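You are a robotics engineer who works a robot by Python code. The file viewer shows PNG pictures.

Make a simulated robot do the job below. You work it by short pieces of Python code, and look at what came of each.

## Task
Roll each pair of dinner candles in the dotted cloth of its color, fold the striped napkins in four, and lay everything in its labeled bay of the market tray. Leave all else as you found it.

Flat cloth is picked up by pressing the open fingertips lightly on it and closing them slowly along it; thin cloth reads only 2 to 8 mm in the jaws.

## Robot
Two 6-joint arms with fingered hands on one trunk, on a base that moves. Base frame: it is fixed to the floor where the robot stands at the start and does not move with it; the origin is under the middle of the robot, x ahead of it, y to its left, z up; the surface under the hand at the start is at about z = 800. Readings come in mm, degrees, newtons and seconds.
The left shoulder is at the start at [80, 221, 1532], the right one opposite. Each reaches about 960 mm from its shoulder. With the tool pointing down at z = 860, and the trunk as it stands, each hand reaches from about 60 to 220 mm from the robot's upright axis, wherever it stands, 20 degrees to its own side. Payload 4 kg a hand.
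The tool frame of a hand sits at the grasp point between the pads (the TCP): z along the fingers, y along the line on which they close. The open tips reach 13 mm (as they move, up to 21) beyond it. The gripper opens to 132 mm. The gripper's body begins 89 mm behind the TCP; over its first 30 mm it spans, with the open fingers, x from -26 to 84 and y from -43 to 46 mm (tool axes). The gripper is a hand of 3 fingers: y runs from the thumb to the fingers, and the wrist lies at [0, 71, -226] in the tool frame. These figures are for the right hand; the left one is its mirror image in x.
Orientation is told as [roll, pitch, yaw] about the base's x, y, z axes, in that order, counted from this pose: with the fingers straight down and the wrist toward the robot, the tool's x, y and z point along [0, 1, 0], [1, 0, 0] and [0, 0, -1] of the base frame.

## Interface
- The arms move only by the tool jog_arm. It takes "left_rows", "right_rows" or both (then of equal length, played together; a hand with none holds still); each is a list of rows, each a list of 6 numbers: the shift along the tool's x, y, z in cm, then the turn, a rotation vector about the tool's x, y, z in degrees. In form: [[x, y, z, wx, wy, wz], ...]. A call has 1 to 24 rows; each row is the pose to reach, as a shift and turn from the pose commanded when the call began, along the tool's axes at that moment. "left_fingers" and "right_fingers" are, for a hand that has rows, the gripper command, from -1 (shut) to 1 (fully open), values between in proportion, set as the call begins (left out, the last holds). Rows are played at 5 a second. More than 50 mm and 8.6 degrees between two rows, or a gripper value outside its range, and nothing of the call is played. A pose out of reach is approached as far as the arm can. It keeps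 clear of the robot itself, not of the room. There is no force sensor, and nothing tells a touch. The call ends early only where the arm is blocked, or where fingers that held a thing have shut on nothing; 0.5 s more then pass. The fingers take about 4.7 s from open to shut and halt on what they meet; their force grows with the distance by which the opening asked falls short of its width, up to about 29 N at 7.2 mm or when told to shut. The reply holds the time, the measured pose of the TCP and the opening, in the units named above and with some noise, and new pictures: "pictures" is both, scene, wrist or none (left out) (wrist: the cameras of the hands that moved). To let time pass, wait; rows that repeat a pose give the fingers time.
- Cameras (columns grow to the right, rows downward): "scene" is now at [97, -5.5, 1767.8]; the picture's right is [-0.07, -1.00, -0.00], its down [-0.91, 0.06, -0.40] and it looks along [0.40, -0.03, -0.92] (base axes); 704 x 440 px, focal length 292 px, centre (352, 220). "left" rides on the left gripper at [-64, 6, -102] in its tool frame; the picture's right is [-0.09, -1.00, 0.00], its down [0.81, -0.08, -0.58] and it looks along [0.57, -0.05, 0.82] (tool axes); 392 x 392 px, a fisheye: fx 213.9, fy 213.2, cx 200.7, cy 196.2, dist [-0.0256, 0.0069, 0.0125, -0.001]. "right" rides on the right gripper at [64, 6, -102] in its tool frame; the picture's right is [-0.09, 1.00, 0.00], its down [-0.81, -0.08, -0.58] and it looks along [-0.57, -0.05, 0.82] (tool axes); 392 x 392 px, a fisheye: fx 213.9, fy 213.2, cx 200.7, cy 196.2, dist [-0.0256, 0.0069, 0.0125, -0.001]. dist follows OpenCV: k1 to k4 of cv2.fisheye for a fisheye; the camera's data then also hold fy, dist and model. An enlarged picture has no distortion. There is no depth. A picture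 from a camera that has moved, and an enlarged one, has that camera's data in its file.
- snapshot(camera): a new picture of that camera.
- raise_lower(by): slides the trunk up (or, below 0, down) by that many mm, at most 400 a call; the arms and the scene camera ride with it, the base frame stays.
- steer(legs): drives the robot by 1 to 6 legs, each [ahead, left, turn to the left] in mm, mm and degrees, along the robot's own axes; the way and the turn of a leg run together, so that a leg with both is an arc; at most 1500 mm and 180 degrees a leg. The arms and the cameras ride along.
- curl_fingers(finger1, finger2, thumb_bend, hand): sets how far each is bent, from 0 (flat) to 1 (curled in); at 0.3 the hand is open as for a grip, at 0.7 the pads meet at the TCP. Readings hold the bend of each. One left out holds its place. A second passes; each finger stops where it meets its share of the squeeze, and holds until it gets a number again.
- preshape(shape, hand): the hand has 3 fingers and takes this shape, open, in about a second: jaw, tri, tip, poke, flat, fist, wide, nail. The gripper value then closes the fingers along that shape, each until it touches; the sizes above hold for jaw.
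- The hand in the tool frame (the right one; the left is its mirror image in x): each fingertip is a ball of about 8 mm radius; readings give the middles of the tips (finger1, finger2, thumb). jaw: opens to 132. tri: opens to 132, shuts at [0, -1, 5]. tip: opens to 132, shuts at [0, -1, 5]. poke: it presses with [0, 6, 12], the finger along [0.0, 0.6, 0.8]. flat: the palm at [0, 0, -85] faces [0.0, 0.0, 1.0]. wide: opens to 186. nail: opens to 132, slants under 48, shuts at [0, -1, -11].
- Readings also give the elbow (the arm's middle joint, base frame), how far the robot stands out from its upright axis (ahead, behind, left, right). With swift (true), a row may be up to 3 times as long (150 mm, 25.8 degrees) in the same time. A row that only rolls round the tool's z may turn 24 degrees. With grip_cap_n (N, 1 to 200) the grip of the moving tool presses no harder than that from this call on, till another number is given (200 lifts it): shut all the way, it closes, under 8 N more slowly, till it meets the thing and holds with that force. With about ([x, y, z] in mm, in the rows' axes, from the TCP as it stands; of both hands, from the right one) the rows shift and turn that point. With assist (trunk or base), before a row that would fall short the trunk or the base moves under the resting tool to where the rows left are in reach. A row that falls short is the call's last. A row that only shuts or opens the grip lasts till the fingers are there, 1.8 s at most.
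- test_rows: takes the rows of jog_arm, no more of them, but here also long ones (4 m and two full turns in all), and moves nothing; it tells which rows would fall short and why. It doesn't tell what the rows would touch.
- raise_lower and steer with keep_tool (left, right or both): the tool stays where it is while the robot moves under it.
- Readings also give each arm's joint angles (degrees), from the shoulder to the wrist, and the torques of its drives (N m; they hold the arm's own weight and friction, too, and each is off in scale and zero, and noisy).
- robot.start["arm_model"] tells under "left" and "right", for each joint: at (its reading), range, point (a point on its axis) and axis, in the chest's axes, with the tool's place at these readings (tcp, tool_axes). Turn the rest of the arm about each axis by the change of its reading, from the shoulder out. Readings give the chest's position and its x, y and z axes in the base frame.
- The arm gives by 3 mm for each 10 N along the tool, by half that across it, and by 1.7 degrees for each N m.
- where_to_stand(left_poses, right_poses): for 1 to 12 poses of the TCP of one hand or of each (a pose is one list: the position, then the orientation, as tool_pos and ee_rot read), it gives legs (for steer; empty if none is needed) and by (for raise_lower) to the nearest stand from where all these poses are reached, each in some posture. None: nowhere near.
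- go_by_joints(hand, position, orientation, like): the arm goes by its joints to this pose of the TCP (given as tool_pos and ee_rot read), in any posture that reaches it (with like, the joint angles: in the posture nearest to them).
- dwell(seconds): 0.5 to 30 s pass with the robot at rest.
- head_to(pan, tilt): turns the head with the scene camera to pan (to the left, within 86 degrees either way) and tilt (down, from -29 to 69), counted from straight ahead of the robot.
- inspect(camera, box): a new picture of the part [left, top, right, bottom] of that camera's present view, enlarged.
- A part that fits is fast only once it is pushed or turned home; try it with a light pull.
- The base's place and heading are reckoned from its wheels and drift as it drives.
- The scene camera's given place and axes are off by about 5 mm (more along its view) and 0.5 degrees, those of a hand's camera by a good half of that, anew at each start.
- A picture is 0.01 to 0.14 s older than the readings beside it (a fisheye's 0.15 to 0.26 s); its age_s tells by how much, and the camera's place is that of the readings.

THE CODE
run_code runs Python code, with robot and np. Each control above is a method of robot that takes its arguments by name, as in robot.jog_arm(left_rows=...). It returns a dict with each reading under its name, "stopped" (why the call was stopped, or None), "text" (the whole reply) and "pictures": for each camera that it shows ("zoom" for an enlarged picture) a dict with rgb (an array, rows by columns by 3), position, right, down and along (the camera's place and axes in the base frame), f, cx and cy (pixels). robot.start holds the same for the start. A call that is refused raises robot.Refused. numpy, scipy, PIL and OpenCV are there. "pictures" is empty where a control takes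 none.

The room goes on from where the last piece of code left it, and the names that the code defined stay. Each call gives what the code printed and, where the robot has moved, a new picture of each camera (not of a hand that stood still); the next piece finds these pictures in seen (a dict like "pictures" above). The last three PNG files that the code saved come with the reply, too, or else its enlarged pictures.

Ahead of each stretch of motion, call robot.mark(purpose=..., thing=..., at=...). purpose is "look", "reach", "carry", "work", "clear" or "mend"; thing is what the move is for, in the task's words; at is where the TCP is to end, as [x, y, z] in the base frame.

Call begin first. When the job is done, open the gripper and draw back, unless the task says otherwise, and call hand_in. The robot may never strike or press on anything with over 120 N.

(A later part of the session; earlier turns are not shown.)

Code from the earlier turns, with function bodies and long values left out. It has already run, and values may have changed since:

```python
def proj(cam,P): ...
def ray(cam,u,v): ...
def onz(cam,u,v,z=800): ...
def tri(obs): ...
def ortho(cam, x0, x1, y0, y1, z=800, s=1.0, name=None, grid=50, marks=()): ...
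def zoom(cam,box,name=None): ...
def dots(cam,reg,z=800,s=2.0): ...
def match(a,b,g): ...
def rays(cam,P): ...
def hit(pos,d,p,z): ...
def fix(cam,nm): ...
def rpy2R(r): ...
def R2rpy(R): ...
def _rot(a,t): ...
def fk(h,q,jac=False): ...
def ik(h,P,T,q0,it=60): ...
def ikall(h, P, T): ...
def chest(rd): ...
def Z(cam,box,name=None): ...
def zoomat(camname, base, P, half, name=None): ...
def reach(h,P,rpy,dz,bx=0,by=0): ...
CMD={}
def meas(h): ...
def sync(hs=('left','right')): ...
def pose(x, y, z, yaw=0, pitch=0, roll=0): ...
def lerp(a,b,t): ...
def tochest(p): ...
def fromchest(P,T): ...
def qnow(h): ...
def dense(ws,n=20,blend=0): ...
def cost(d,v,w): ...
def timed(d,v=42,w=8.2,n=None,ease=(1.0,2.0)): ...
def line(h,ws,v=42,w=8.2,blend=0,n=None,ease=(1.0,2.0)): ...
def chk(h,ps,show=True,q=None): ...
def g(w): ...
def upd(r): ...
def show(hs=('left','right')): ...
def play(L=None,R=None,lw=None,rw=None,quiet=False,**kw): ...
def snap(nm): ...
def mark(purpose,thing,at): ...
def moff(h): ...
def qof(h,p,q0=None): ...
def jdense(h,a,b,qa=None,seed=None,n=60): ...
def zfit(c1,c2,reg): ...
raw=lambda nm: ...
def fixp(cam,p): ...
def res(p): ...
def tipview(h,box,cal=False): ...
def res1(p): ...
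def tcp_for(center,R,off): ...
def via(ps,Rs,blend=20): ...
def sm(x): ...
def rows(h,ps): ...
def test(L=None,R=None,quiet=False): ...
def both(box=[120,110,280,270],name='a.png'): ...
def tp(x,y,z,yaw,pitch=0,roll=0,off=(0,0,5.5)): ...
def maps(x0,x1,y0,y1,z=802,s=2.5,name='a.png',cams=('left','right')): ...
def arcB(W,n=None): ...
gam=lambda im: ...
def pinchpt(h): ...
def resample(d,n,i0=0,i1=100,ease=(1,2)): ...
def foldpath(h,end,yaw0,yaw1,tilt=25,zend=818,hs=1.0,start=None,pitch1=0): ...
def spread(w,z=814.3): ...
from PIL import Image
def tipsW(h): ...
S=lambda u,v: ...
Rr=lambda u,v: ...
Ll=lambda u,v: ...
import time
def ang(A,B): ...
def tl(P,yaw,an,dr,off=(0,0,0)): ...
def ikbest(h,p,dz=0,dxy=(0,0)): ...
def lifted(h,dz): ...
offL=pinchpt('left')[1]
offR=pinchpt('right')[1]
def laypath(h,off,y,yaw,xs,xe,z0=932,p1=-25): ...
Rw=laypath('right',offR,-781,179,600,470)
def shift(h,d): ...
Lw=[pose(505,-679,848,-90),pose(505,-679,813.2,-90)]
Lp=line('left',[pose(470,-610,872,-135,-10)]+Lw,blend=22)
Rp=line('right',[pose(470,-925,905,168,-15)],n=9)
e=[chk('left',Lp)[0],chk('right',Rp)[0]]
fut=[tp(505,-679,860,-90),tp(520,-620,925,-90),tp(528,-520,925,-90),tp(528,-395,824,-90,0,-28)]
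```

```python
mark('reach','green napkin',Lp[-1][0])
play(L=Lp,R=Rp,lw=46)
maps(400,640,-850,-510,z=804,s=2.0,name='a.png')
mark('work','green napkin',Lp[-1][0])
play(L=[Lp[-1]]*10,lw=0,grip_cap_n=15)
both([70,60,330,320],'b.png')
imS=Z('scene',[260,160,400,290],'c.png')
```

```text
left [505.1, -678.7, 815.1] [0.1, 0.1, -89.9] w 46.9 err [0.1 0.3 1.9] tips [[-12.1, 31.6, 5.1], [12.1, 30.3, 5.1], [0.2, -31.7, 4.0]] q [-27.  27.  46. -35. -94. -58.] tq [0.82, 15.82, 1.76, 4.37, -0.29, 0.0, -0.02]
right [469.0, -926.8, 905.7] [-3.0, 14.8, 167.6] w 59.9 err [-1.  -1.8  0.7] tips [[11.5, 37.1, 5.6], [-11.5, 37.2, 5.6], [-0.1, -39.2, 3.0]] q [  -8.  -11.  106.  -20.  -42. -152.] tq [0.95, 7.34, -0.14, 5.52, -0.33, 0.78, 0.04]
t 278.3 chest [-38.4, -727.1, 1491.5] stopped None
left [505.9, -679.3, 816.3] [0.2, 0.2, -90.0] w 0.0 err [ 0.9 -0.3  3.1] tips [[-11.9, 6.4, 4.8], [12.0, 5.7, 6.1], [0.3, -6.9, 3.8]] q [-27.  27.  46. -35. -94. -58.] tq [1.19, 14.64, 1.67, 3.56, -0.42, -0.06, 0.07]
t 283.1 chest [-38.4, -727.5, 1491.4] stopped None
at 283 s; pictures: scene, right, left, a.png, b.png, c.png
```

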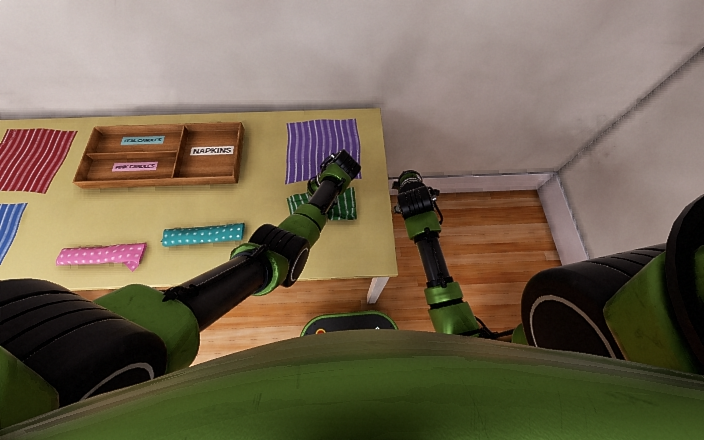

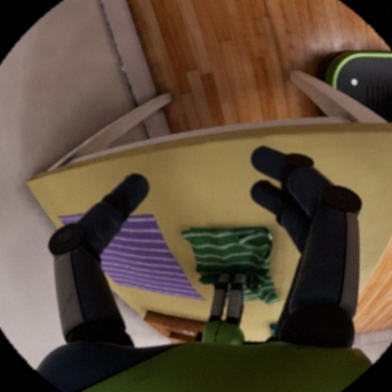

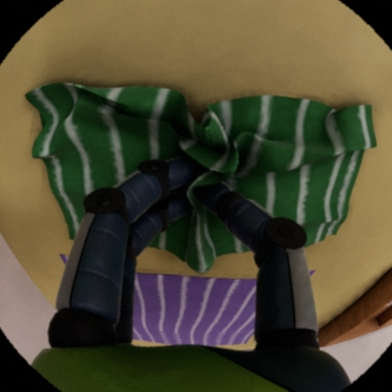

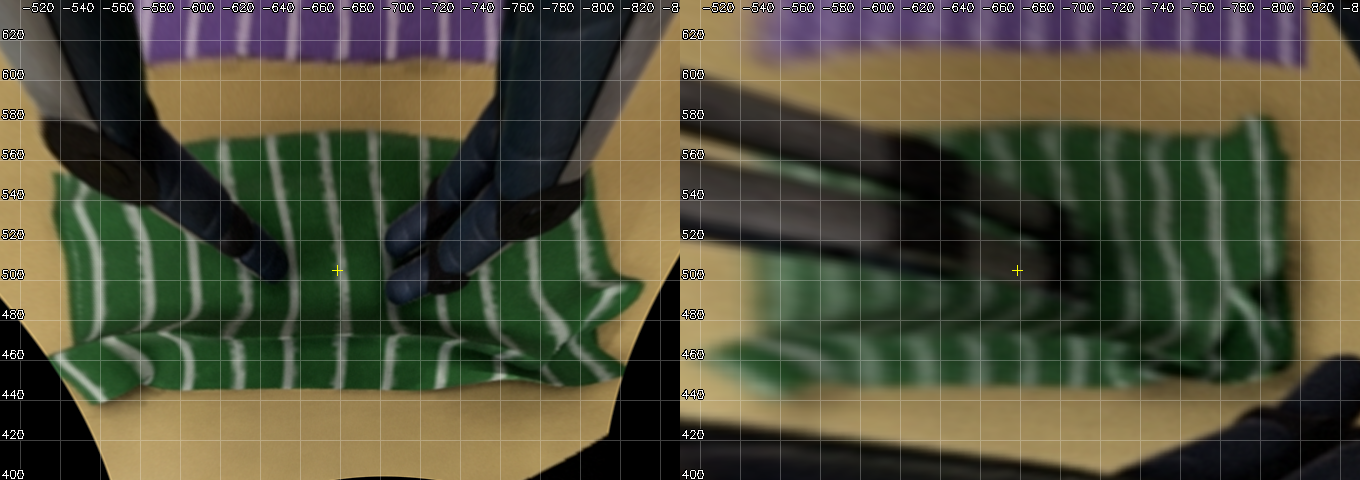

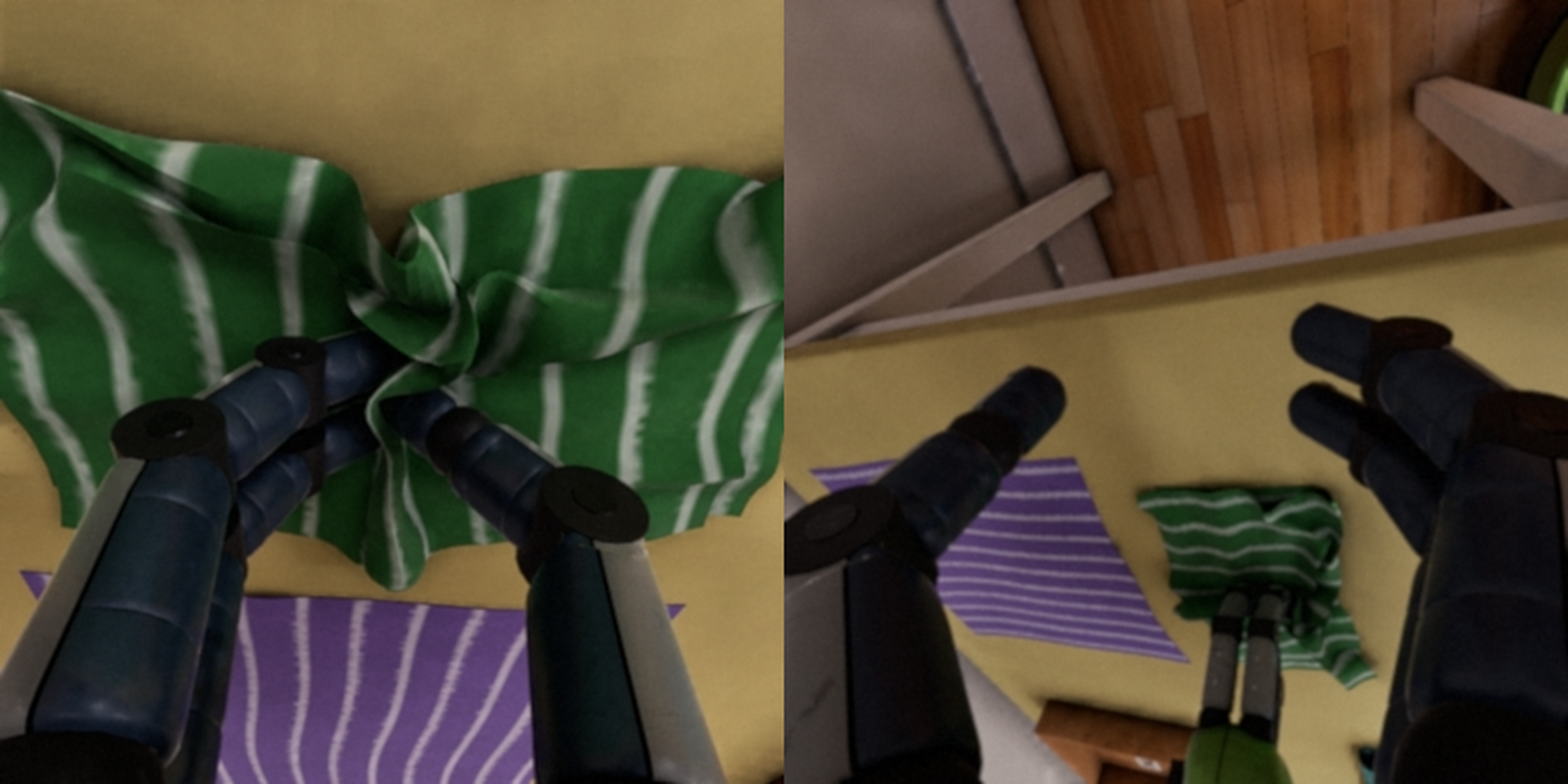

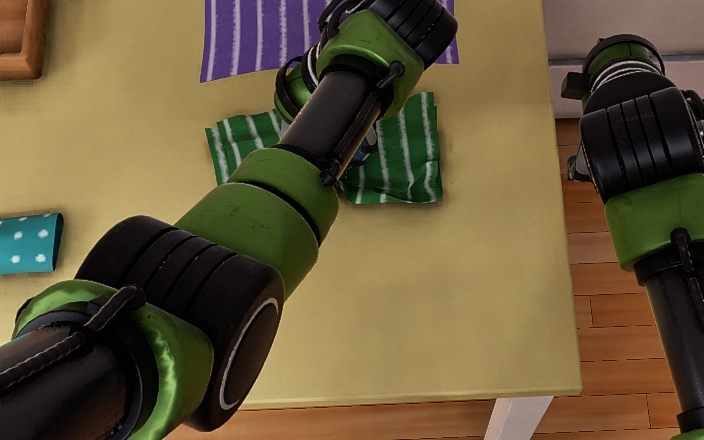

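```python
offL=pinchpt('left')[1]
Lp=line('left',[tp(507,-675,865,-90,0,0,offL),tp(520,-630,928,-90,0,0,offL)],n=9,blend=25)
mark('work','green napkin',Lp[-1][0])
play(L=Lp)
time.sleep(0.5)
a=Z('left',[80,40,320,330]); b=Z('right',[150,200,310,345])
Image.fromarray(np.hstack([a['rgb'],b['rgb']])).resize((1568,784),Image.LANCZOS).save('b.png')
imS=Z('scene',[260,160,400,290],'c.png')
```

```text
left [519.8, -629.2, 933.6] [0.1, 0.3, -90.0] w 0.0 err [-0.2  1.2  0.6] tips [[-11.9, 6.4, 4.8], [12.0, 5.7, 6.1], [-0.4, -5.8, 4.0]] q [ -22.   21.   76.  -40. -110.  -77.] tq [0.49, 16.15, 1.09, 6.96, -0.61, -0.1, -0.08]
t 285.4 chest [-37.8, -726.9, 1491.4] stopped None
at 286 s; pictures: scene, left, b.png, c.png
```

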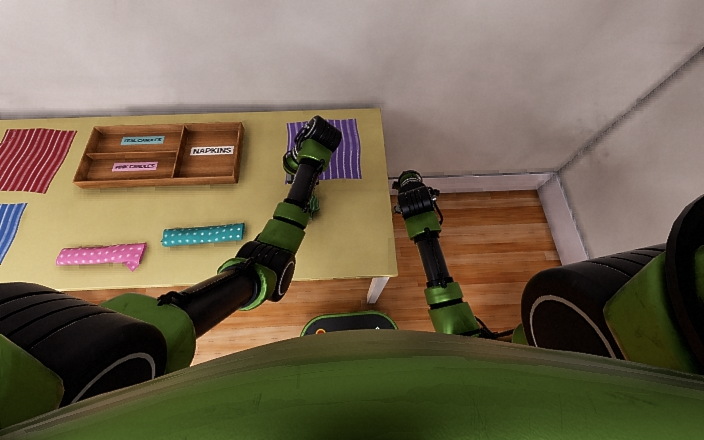

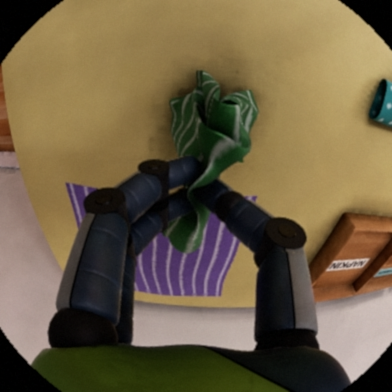

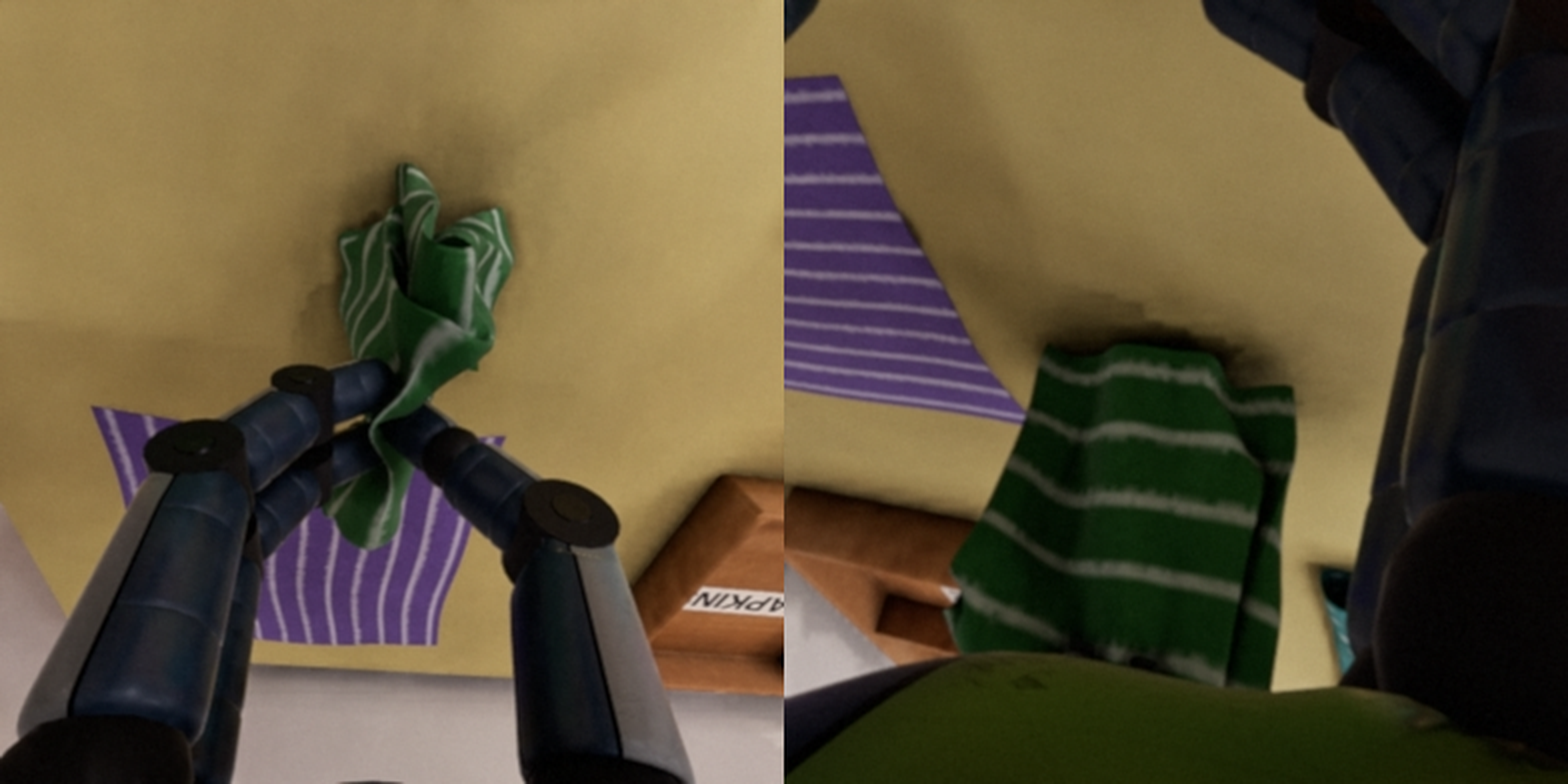

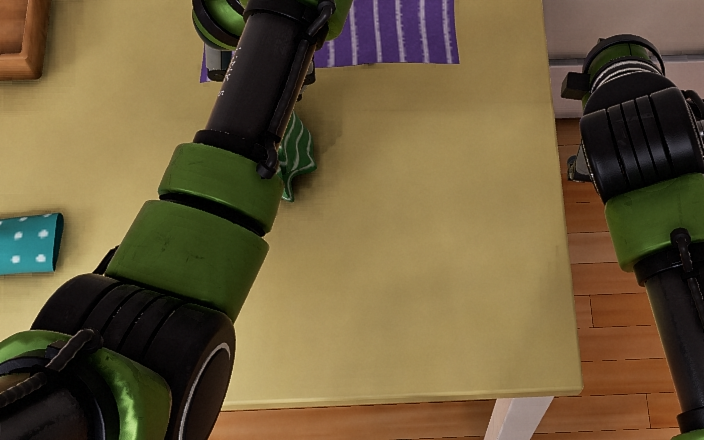

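```python
imL=Z('left',[150,55,275,200]); imL2=Z('left',[145,170,245,270])
Image.fromarray(imL['rgb']).resize((980,980),Image.LANCZOS).save('a.png')
Image.fromarray(imL2['rgb']).resize((784,784),Image.LANCZOS).save('b.png')
imS=Z('scene',[300,180,340,230],'c.png')
```

```text
at 286 s; pictures: a.png, b.png, c.png
```

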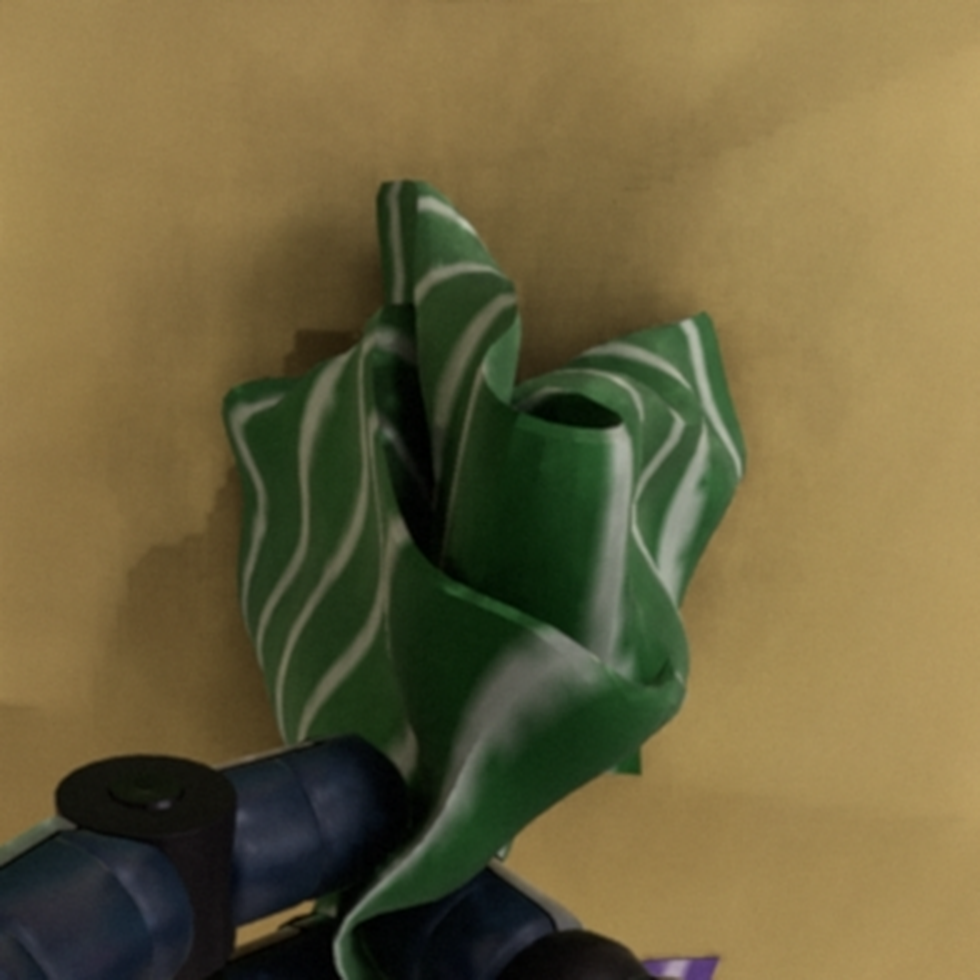

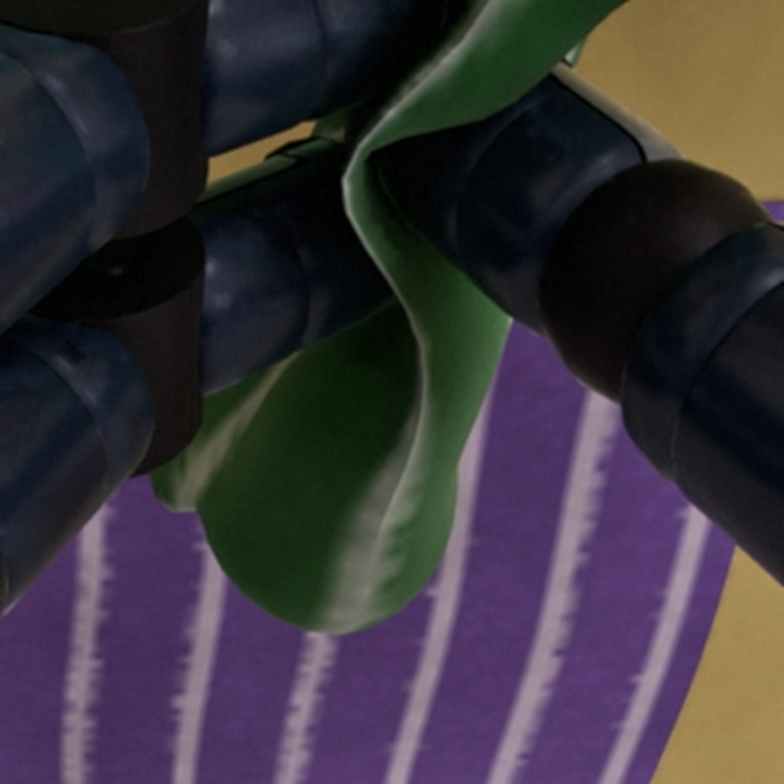

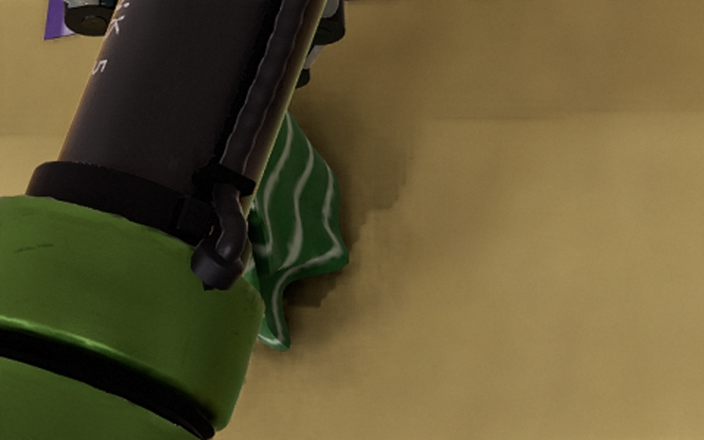

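```python
Lw=[tp(526,-570,920,-90,0,0,offL),tp(528,-505,875,-90,0,-12,offL),tp(528,-440,832,-90,0,-26,offL),tp(528,-405,824,-90,0,-30,offL)]
Lp=line('left',Lw,n=14,blend=25)
assert chk('left',Lp)[0]<2
mark('work','green napkin',Lp[-1][0])
play(L=Lp)
maps(420,640,-600,-340,z=806,s=2.6,name='a.png')
a=Z('left',[40,40,320,330]); b=Z('right',[150,200,310,345])
Image.fromarray(np.hstack([a['rgb'],b['rgb']])).resize((1568,784),Image.LANCZOS).save('b.png')
imS=Z('scene',[220,160,320,240],'c.png')
```

```text
left 14 rows; ik err 0.1 qmin [ -21.   16.   57.  -40. -109. -106.] qmax [ 18.  23.  78. -10. -77. -78.] zmin 829
left [527.9, -400.7, 829.8] [-0.1, -29.8, -89.8] w 0.0 err [-0.1  2.2  1.3] tips [[-11.9, 6.4, 4.8], [12.0, 5.7, 6.1], [0.0, -6.7, 4.1]] q [  18.   23.   57.  -10.  -77. -106.] tq [0.01, 16.15, 1.27, 5.88, -0.26, 0.2, 0.03]
t 289.5 chest [-37.7, -725.6, 1491.4] stopped None
at 289 s; pictures: scene, left, a.png, b.png, c.png
```

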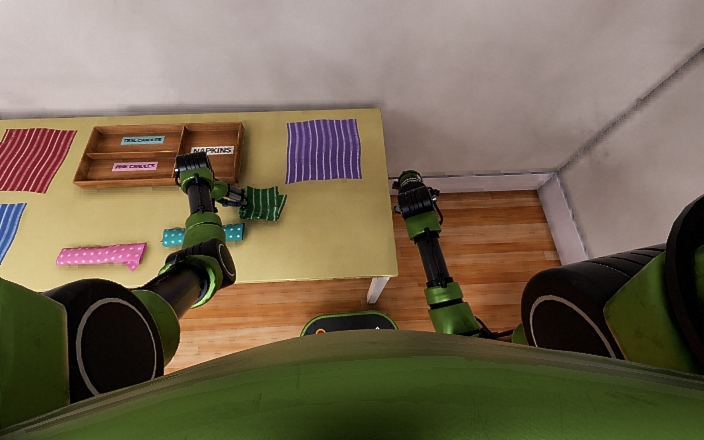

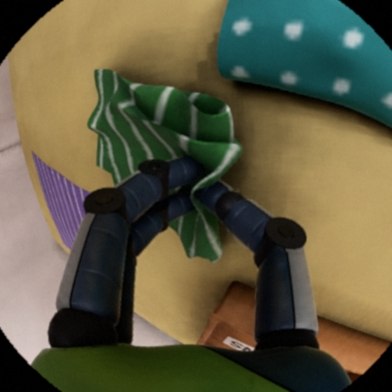

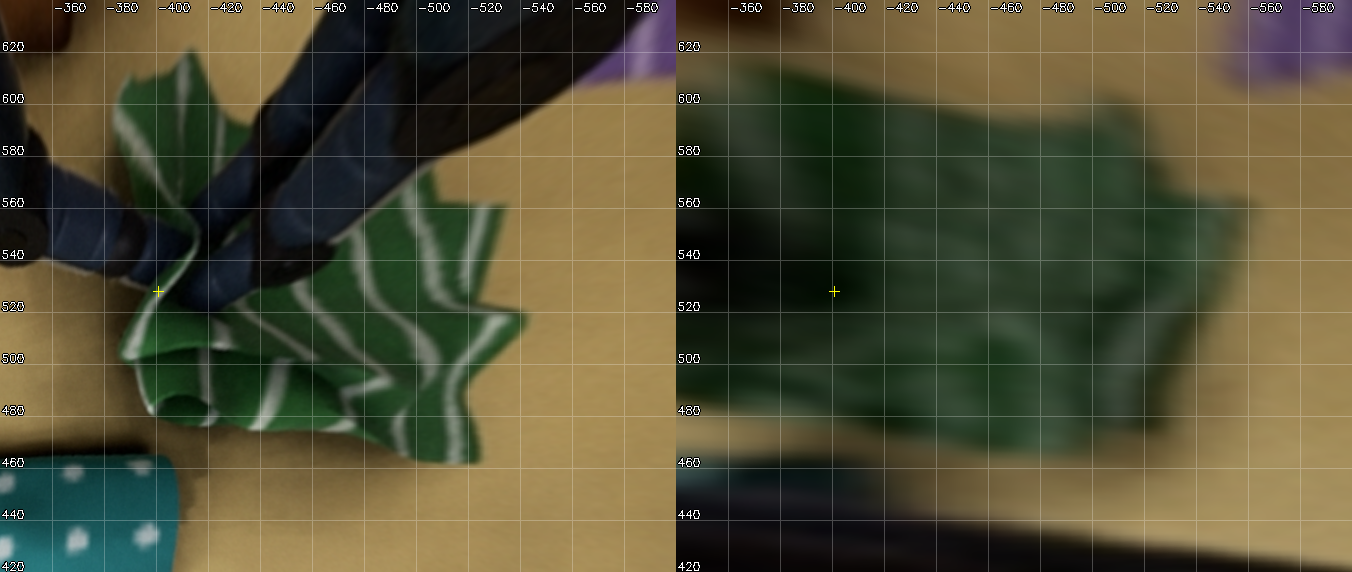

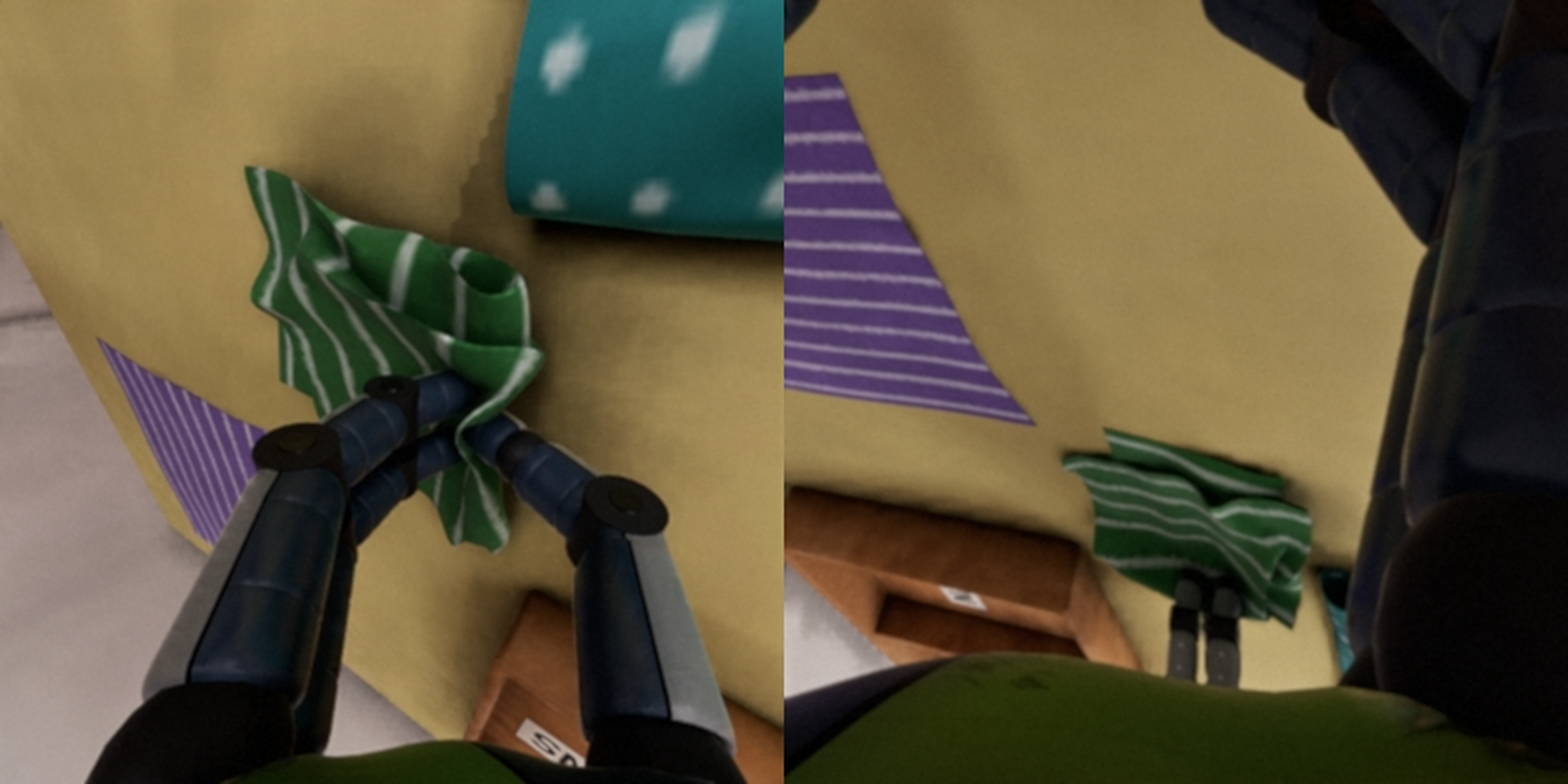

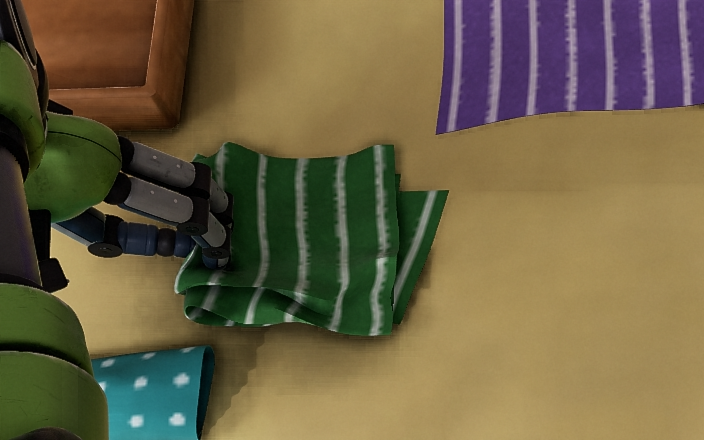

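```python
Lp=[shift('left',[0,1,1])]*2+line('left',[shift('left',[0,10,9]),shift('left',[0,26,22]),shift('left',[0,30,60])],n=9,blend=8)
mark('clear','green napkin',Lp[-1][0])
play(L=Lp,lw=44)
imS=Z('scene',[225,170,305,235]); Image.fromarray(imS['rgb']).resize((1408,880),Image.LANCZOS).save('c.png')
ims=[ortho(c,430,640,-570,-350,808,3,None,20) for c in (snap('left'),imS)]
Image.fromarray(np.hstack(ims)).save('a.png')
a=Z('left',[70,70,250,270]); b=Z('right',[190,240,280,330])
Image.fromarray(np.hstack([a['rgb'],b['rgb']])).resize((1568,784),Image.LANCZOS).save('b.png')
```

```text
left [527.4, -371.2, 889.9] [-0.2, -29.7, -89.8] w 44.1 err [-0.6  1.7  1.4] tips [[-12.4, 30.1, 5.2], [11.4, 29.1, 4.3], [0.1, -31.5, 3.8]] q [  21.   22.   68.  -10.  -87. -110.] tq [0.91, 16.75, 1.94, 8.03, -0.11, 0.0, -0.06]
t 292.0 chest [-37.7, -725.6, 1491.4] stopped None
at 292 s; pictures: scene, left, c.png, a.png, b.png
```

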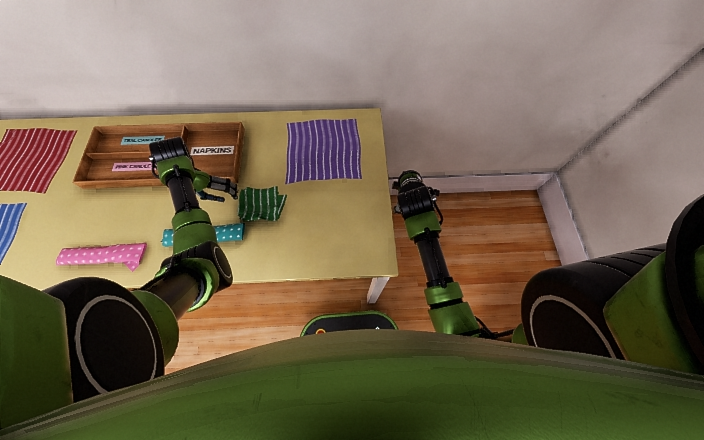

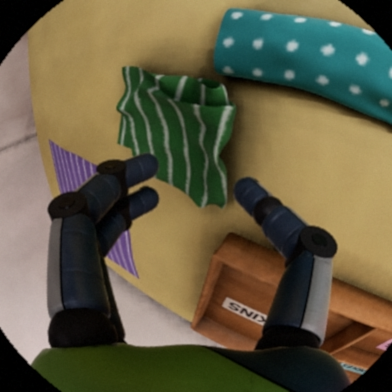

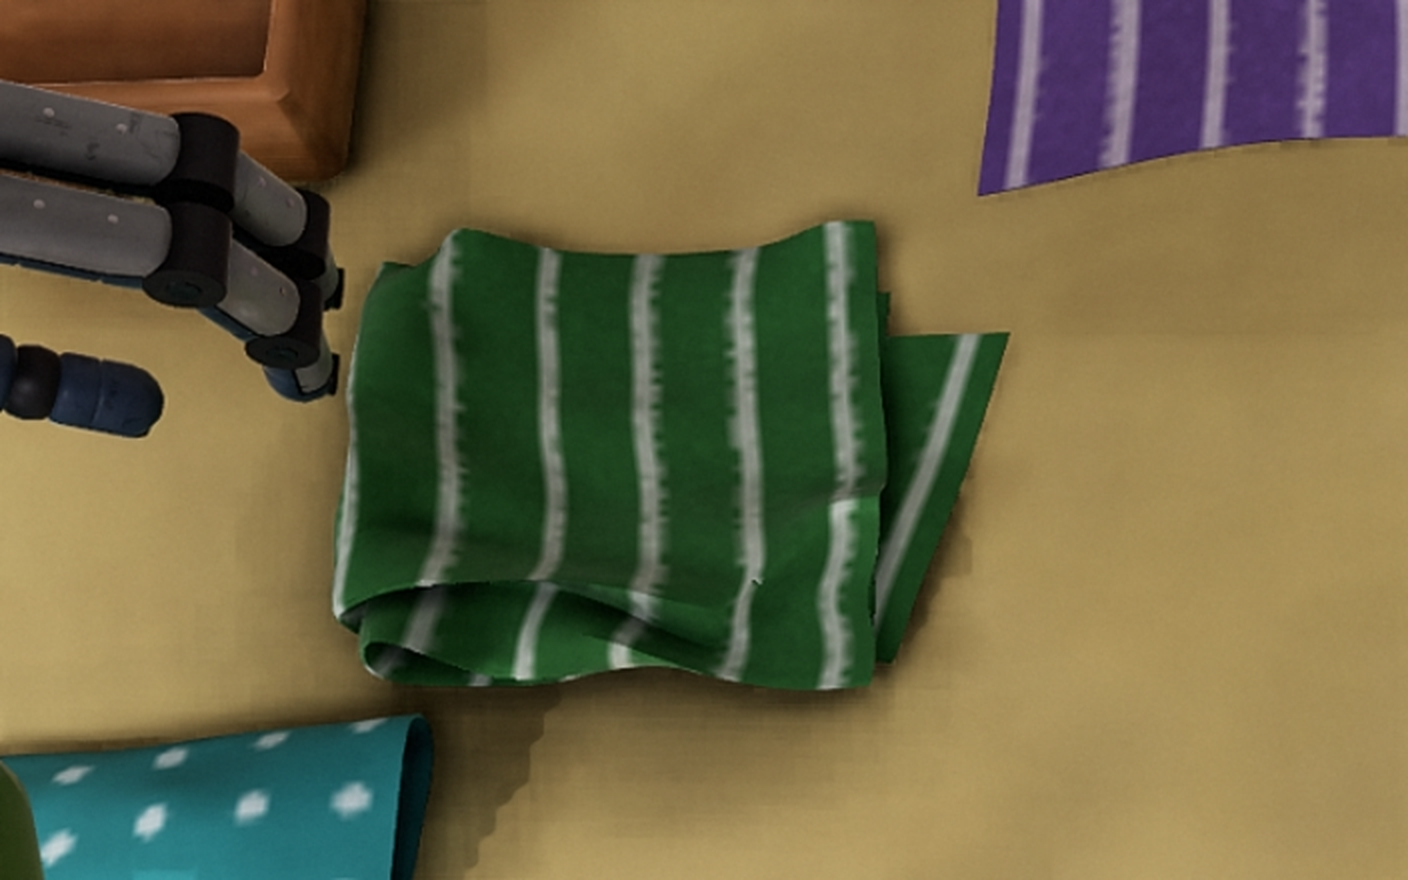

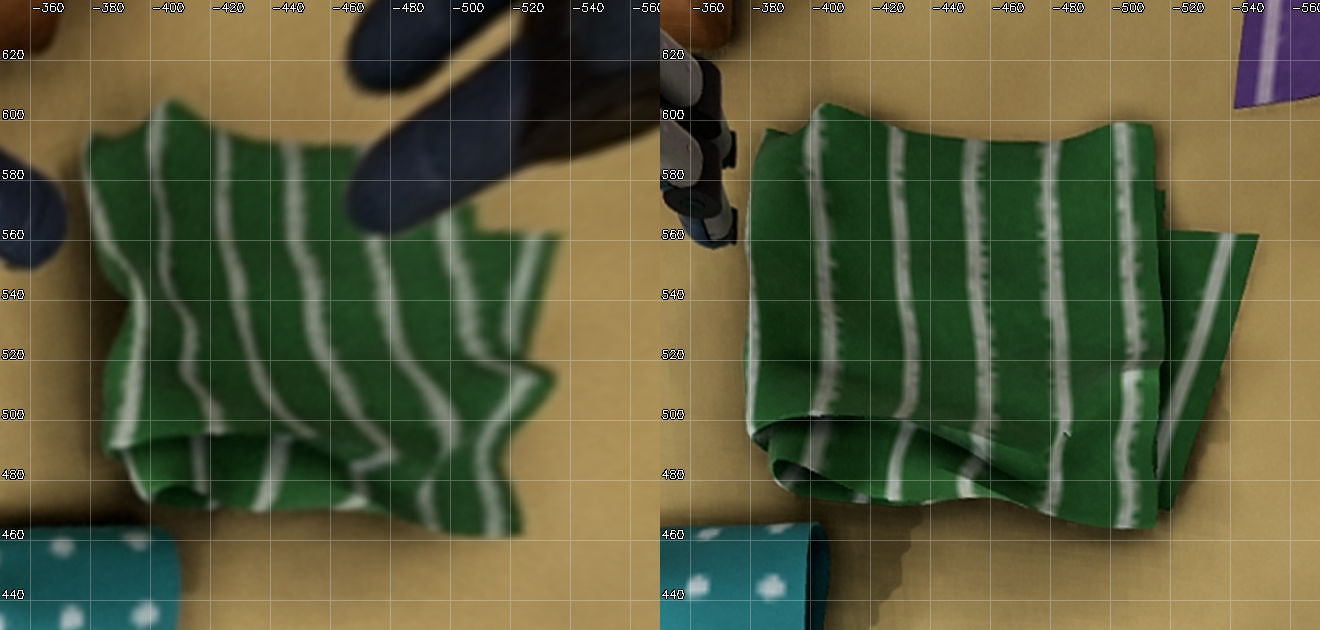

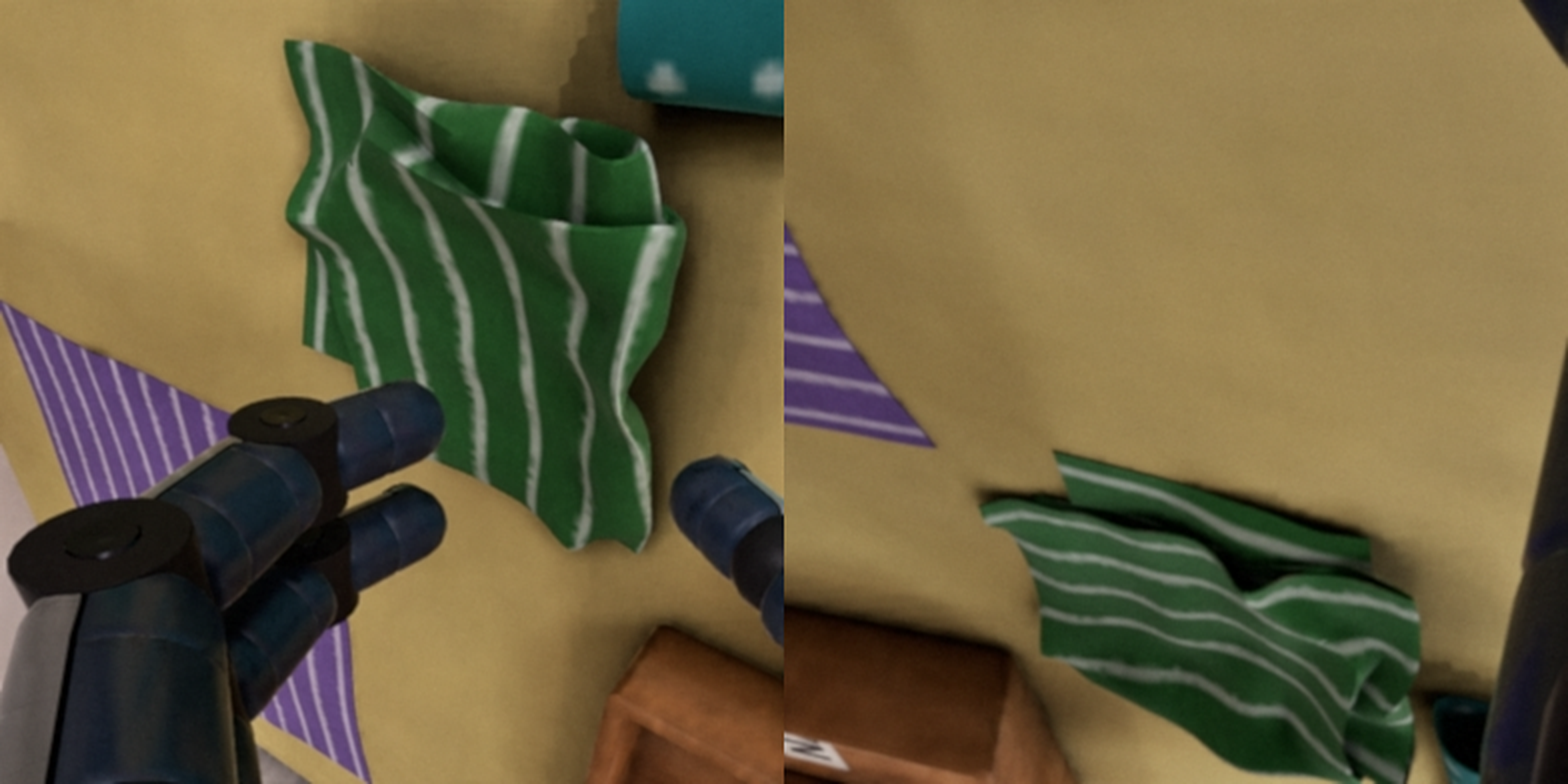

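```python
imS=Z('scene',[275,105,375,195])
Image.fromarray(ortho(imS,580,920,-860,-500,802,2.6,None,20)).save('a.png')
```

```text
at 292 s; pictures: a.png
```

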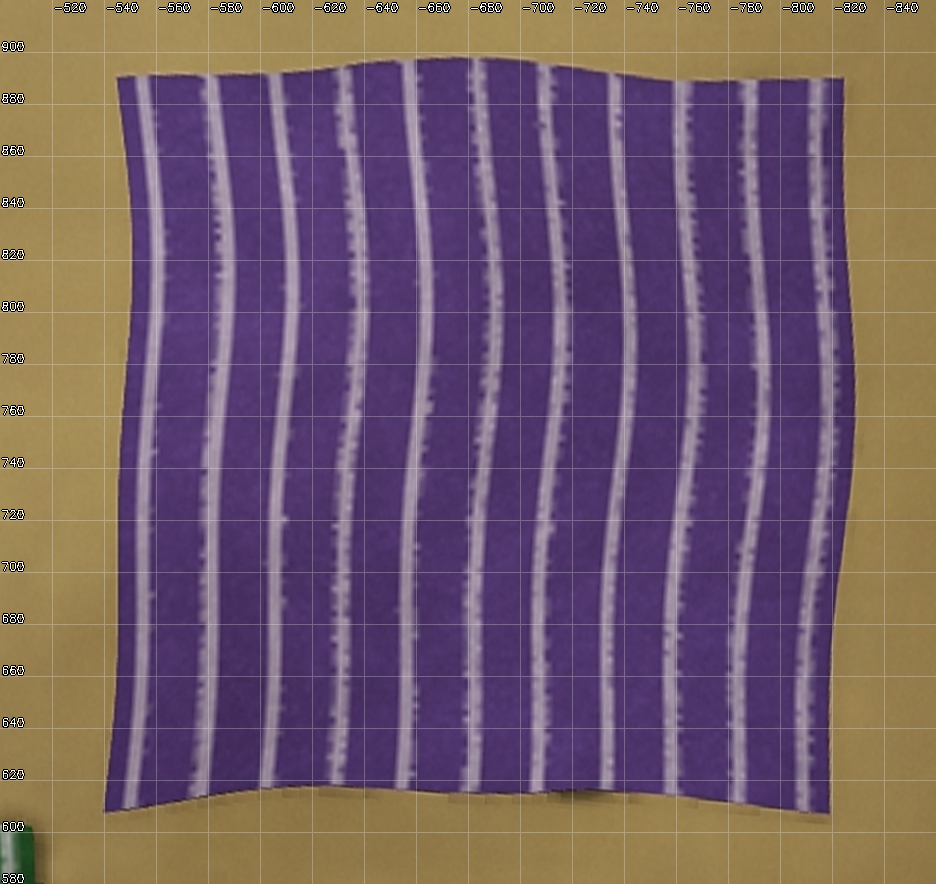

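```python
Lp=line('left',[pose(600,-582,880,-178)]); n=len(Lp)
Rp=line('right',[pose(585,-792,880,178)],n=n)
e=[chk('left',Lp)[0],chk('right',Rp)[0]]; assert max(e)<2
mark('reach','purple napkin',[759,-582,813])
play(L=Lp,R=Rp,lw=46,rw=46)
r=robot.raise_lower(by=-205,keep_tool='both'); upd(r); sync(); show()
Lp=line('left',[pose(759,-582,842,-178)],n=7); Rp=line('right',[pose(759,-792,842,178)],n=7)
e=[chk('left',Lp+[pose(759,-582,812.8,-178)])[0],chk('right',Rp+[pose(759,-792,812.8,178)])[0]]
maps(580,920,-860,-500,z=802,s=2.0,name='a.png')
```

```text
left 13 rows; ik err 0.1 qmin [  -9.   18.   69.  -13.  -85. -165.] qmax [  20.   22.   74.   -9.  -51. -113.] zmin 880
right 13 rows; ik err 0.2 qmin [ -19.  -10.   70.  -20.  -52. -154.] qmax [  -8.   19.  105.  -16.  -44. -152.] zmin 880
left [599.9, -580.0, 880.5] [-0.1, -0.3, -177.9] w 45.8 err [-0.1  2.   0.5] tips [[-12.2, 30.9, 4.8], [12.5, 30.2, 4.8], [-0.4, -31.8, 4.7]] q [  -8.   18.   72.   -9.  -51. -166.] tq [0.71, 15.68, 1.56, 6.87, -0.03, 0.72, 0.07]
right [584.0, -793.2, 880.2] [0.2, 0.1, 178.1] w 46.1 err [-1.  -1.2  0.2] tips [[12.3, 31.5, 5.1], [-11.7, 31.2, 5.3], [0.4, -31.2, 4.7]] q [ -19.   19.   71.  -17.  -52. -154.] tq [0.73, 16.37, -0.43, 5.73, -0.33, 0.61, 0.11]
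t 295.2 chest [-36.6, -726.0, 1491.4] stopped None
left [599.6, -580.7, 881.5] [-0.1, -0.2, -177.8] w 45.8 err [0. 0. 0.] tips [[-12.2, 30.9, 4.8], [12.5, 30.2, 4.8], [-0.4, -31.8, 4.7]] q [  -8.   23.   99.   -7.  -83. -170.] tq [0.46, 17.08, 1.09, 6.51, -0.05, 0.51, -0.09]
right [584.0, -792.9, 880.8] [0.2, 0.1, 178.1] w 46.1 err [0. 0. 0.] tips [[12.3, 31.5, 5.1], [-11.7, 31.2, 5.3], [0.4, -31.2, 4.7]] q [ -19.   24.   98.  -13.  -84. -163.] tq [0.76, 17.95, -0.29, 5.13, -0.3, 0.45, 0.05]
t 298.7 chest [-36.9, -726.0, 1286.7] stopped None
left 8 rows; ik err 0.3 qmin [  -8.   25.   43.   -7.  -82. -170.] qmax [  -6.   49.   96.   -7.  -52. -169.] zmin 813
right 8 rows; ik err 0.1 qmin [ -18.   26.   30.  -14.  -82. -163.] qmax [ -14.   56.   94.  -12.  -47. -159.] zmin 813
at 299 s; pictures: scene, right, left, a.png
```

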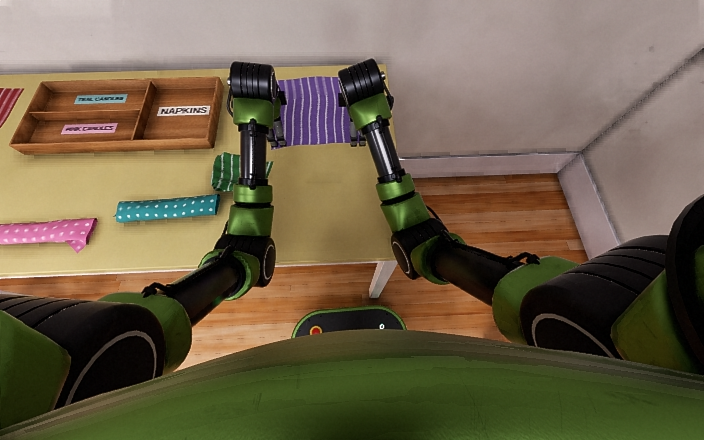

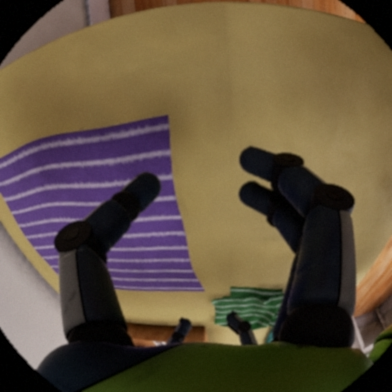

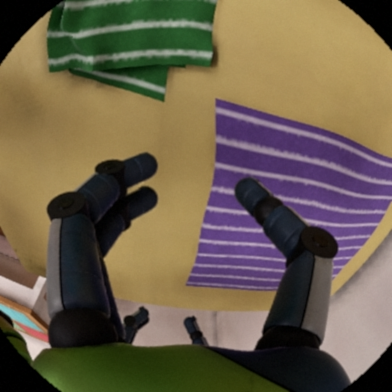

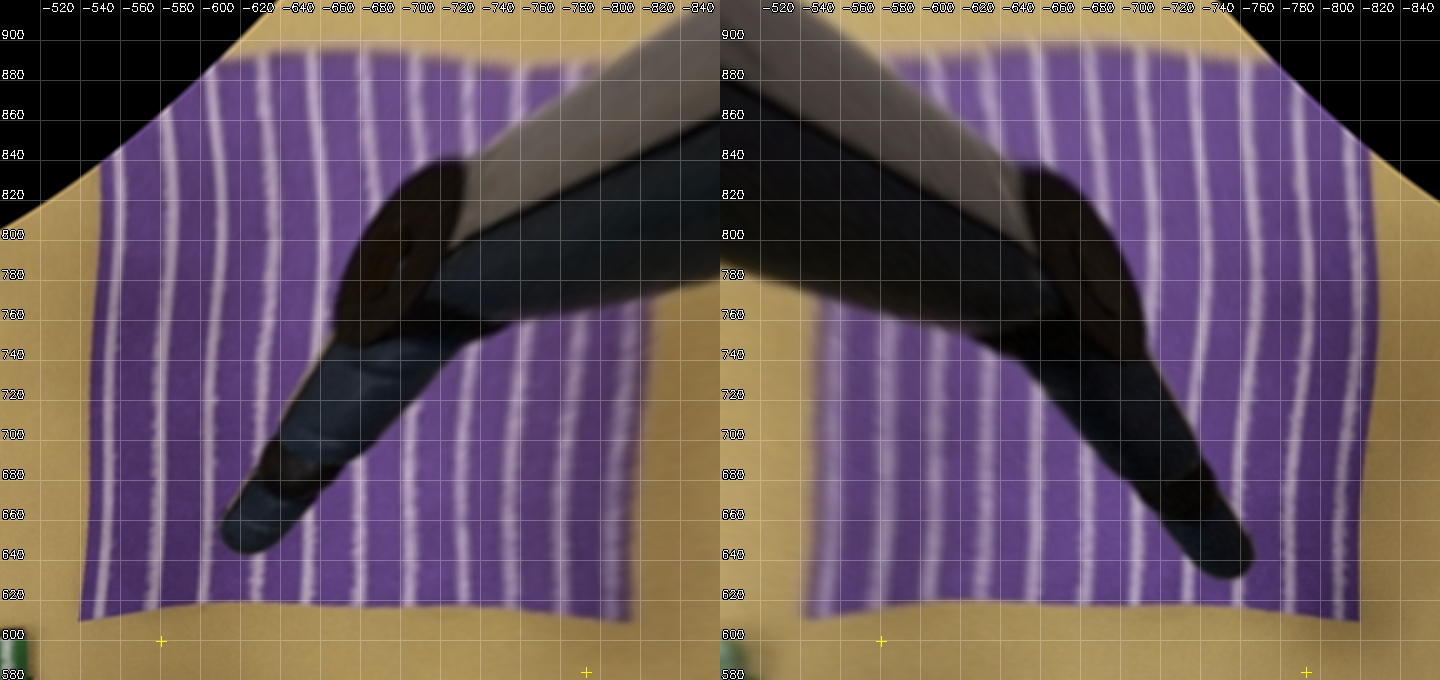

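```python
Lp=line('left',[pose(760,-584,838,-178),pose(760,-584,812.8,-178)],n=10,blend=14); Rp=line('right',[pose(760,-791,838,178),pose(760,-791,812.8,178)],n=10,blend=14)
play(L=Lp,R=Rp)
mark('work','purple napkin',Lp[-1][0])
play(L=[Lp[-1]]*8,R=[Rp[-1]]*8,lw=0,rw=0,grip_cap_n=12)
both([70,60,330,320],'b.png')
imS=Z('scene',[255,50,385,160],'c.png')
```

```text
left [760.5, -583.6, 815.0] [-0.1, 0.1, -177.8] w 45.8 err [0.5 0.4 2.2] tips [[-11.9, 30.1, 5.0], [12.5, 30.2, 4.8], [-0.4, -31.8, 4.7]] q [  -7.   49.   43.   -8.  -52. -168.] tq [0.76, 21.52, 1.07, 5.81, -0.21, 0.49, -0.04]
right [761.4, -790.9, 815.1] [0.2, 0.2, 178.1] w 46.3 err [1.4 0.1 2.3] tips [[12.3, 31.5, 5.1], [-11.7, 31.2, 5.3], [0.4, -31.2, 4.7]] q [ -14.   56.   30.  -14.  -47. -158.] tq [1.06, 22.8, -0.13, 4.32, -0.31, 0.36, 0.14]
t 301.1 chest [-37.1, -726.1, 1287.0] stopped None
left [761.5, -584.1, 815.8] [0.1, 0.3, -177.8] w 0.0 err [ 1.5 -0.1  3. ] tips [[-12.0, 5.5, 5.7], [12.0, 6.8, 6.6], [0.3, -5.6, 4.4]] q [  -7.   49.   43.   -8.  -52. -168.] tq [1.25, 19.61, 1.25, 4.67, -0.3, 0.41, -0.16]
right [762.5, -790.5, 816.0] [-0.1, 0.0, 178.1] w 0.0 err [2.5 0.5 3.2] tips [[11.6, 7.2, 6.6], [-12.3, 8.8, 6.8], [-0.6, -6.7, 5.7]] q [ -14.   56.   28.  -14.  -47. -158.] tq [1.16, 20.29, -0.29, 3.38, -0.38, -0.27, -0.04]
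t 305.5 chest [-37.4, -726.1, 1286.9] stopped None
at 306 s; pictures: scene, right, left, b.png, c.png
```

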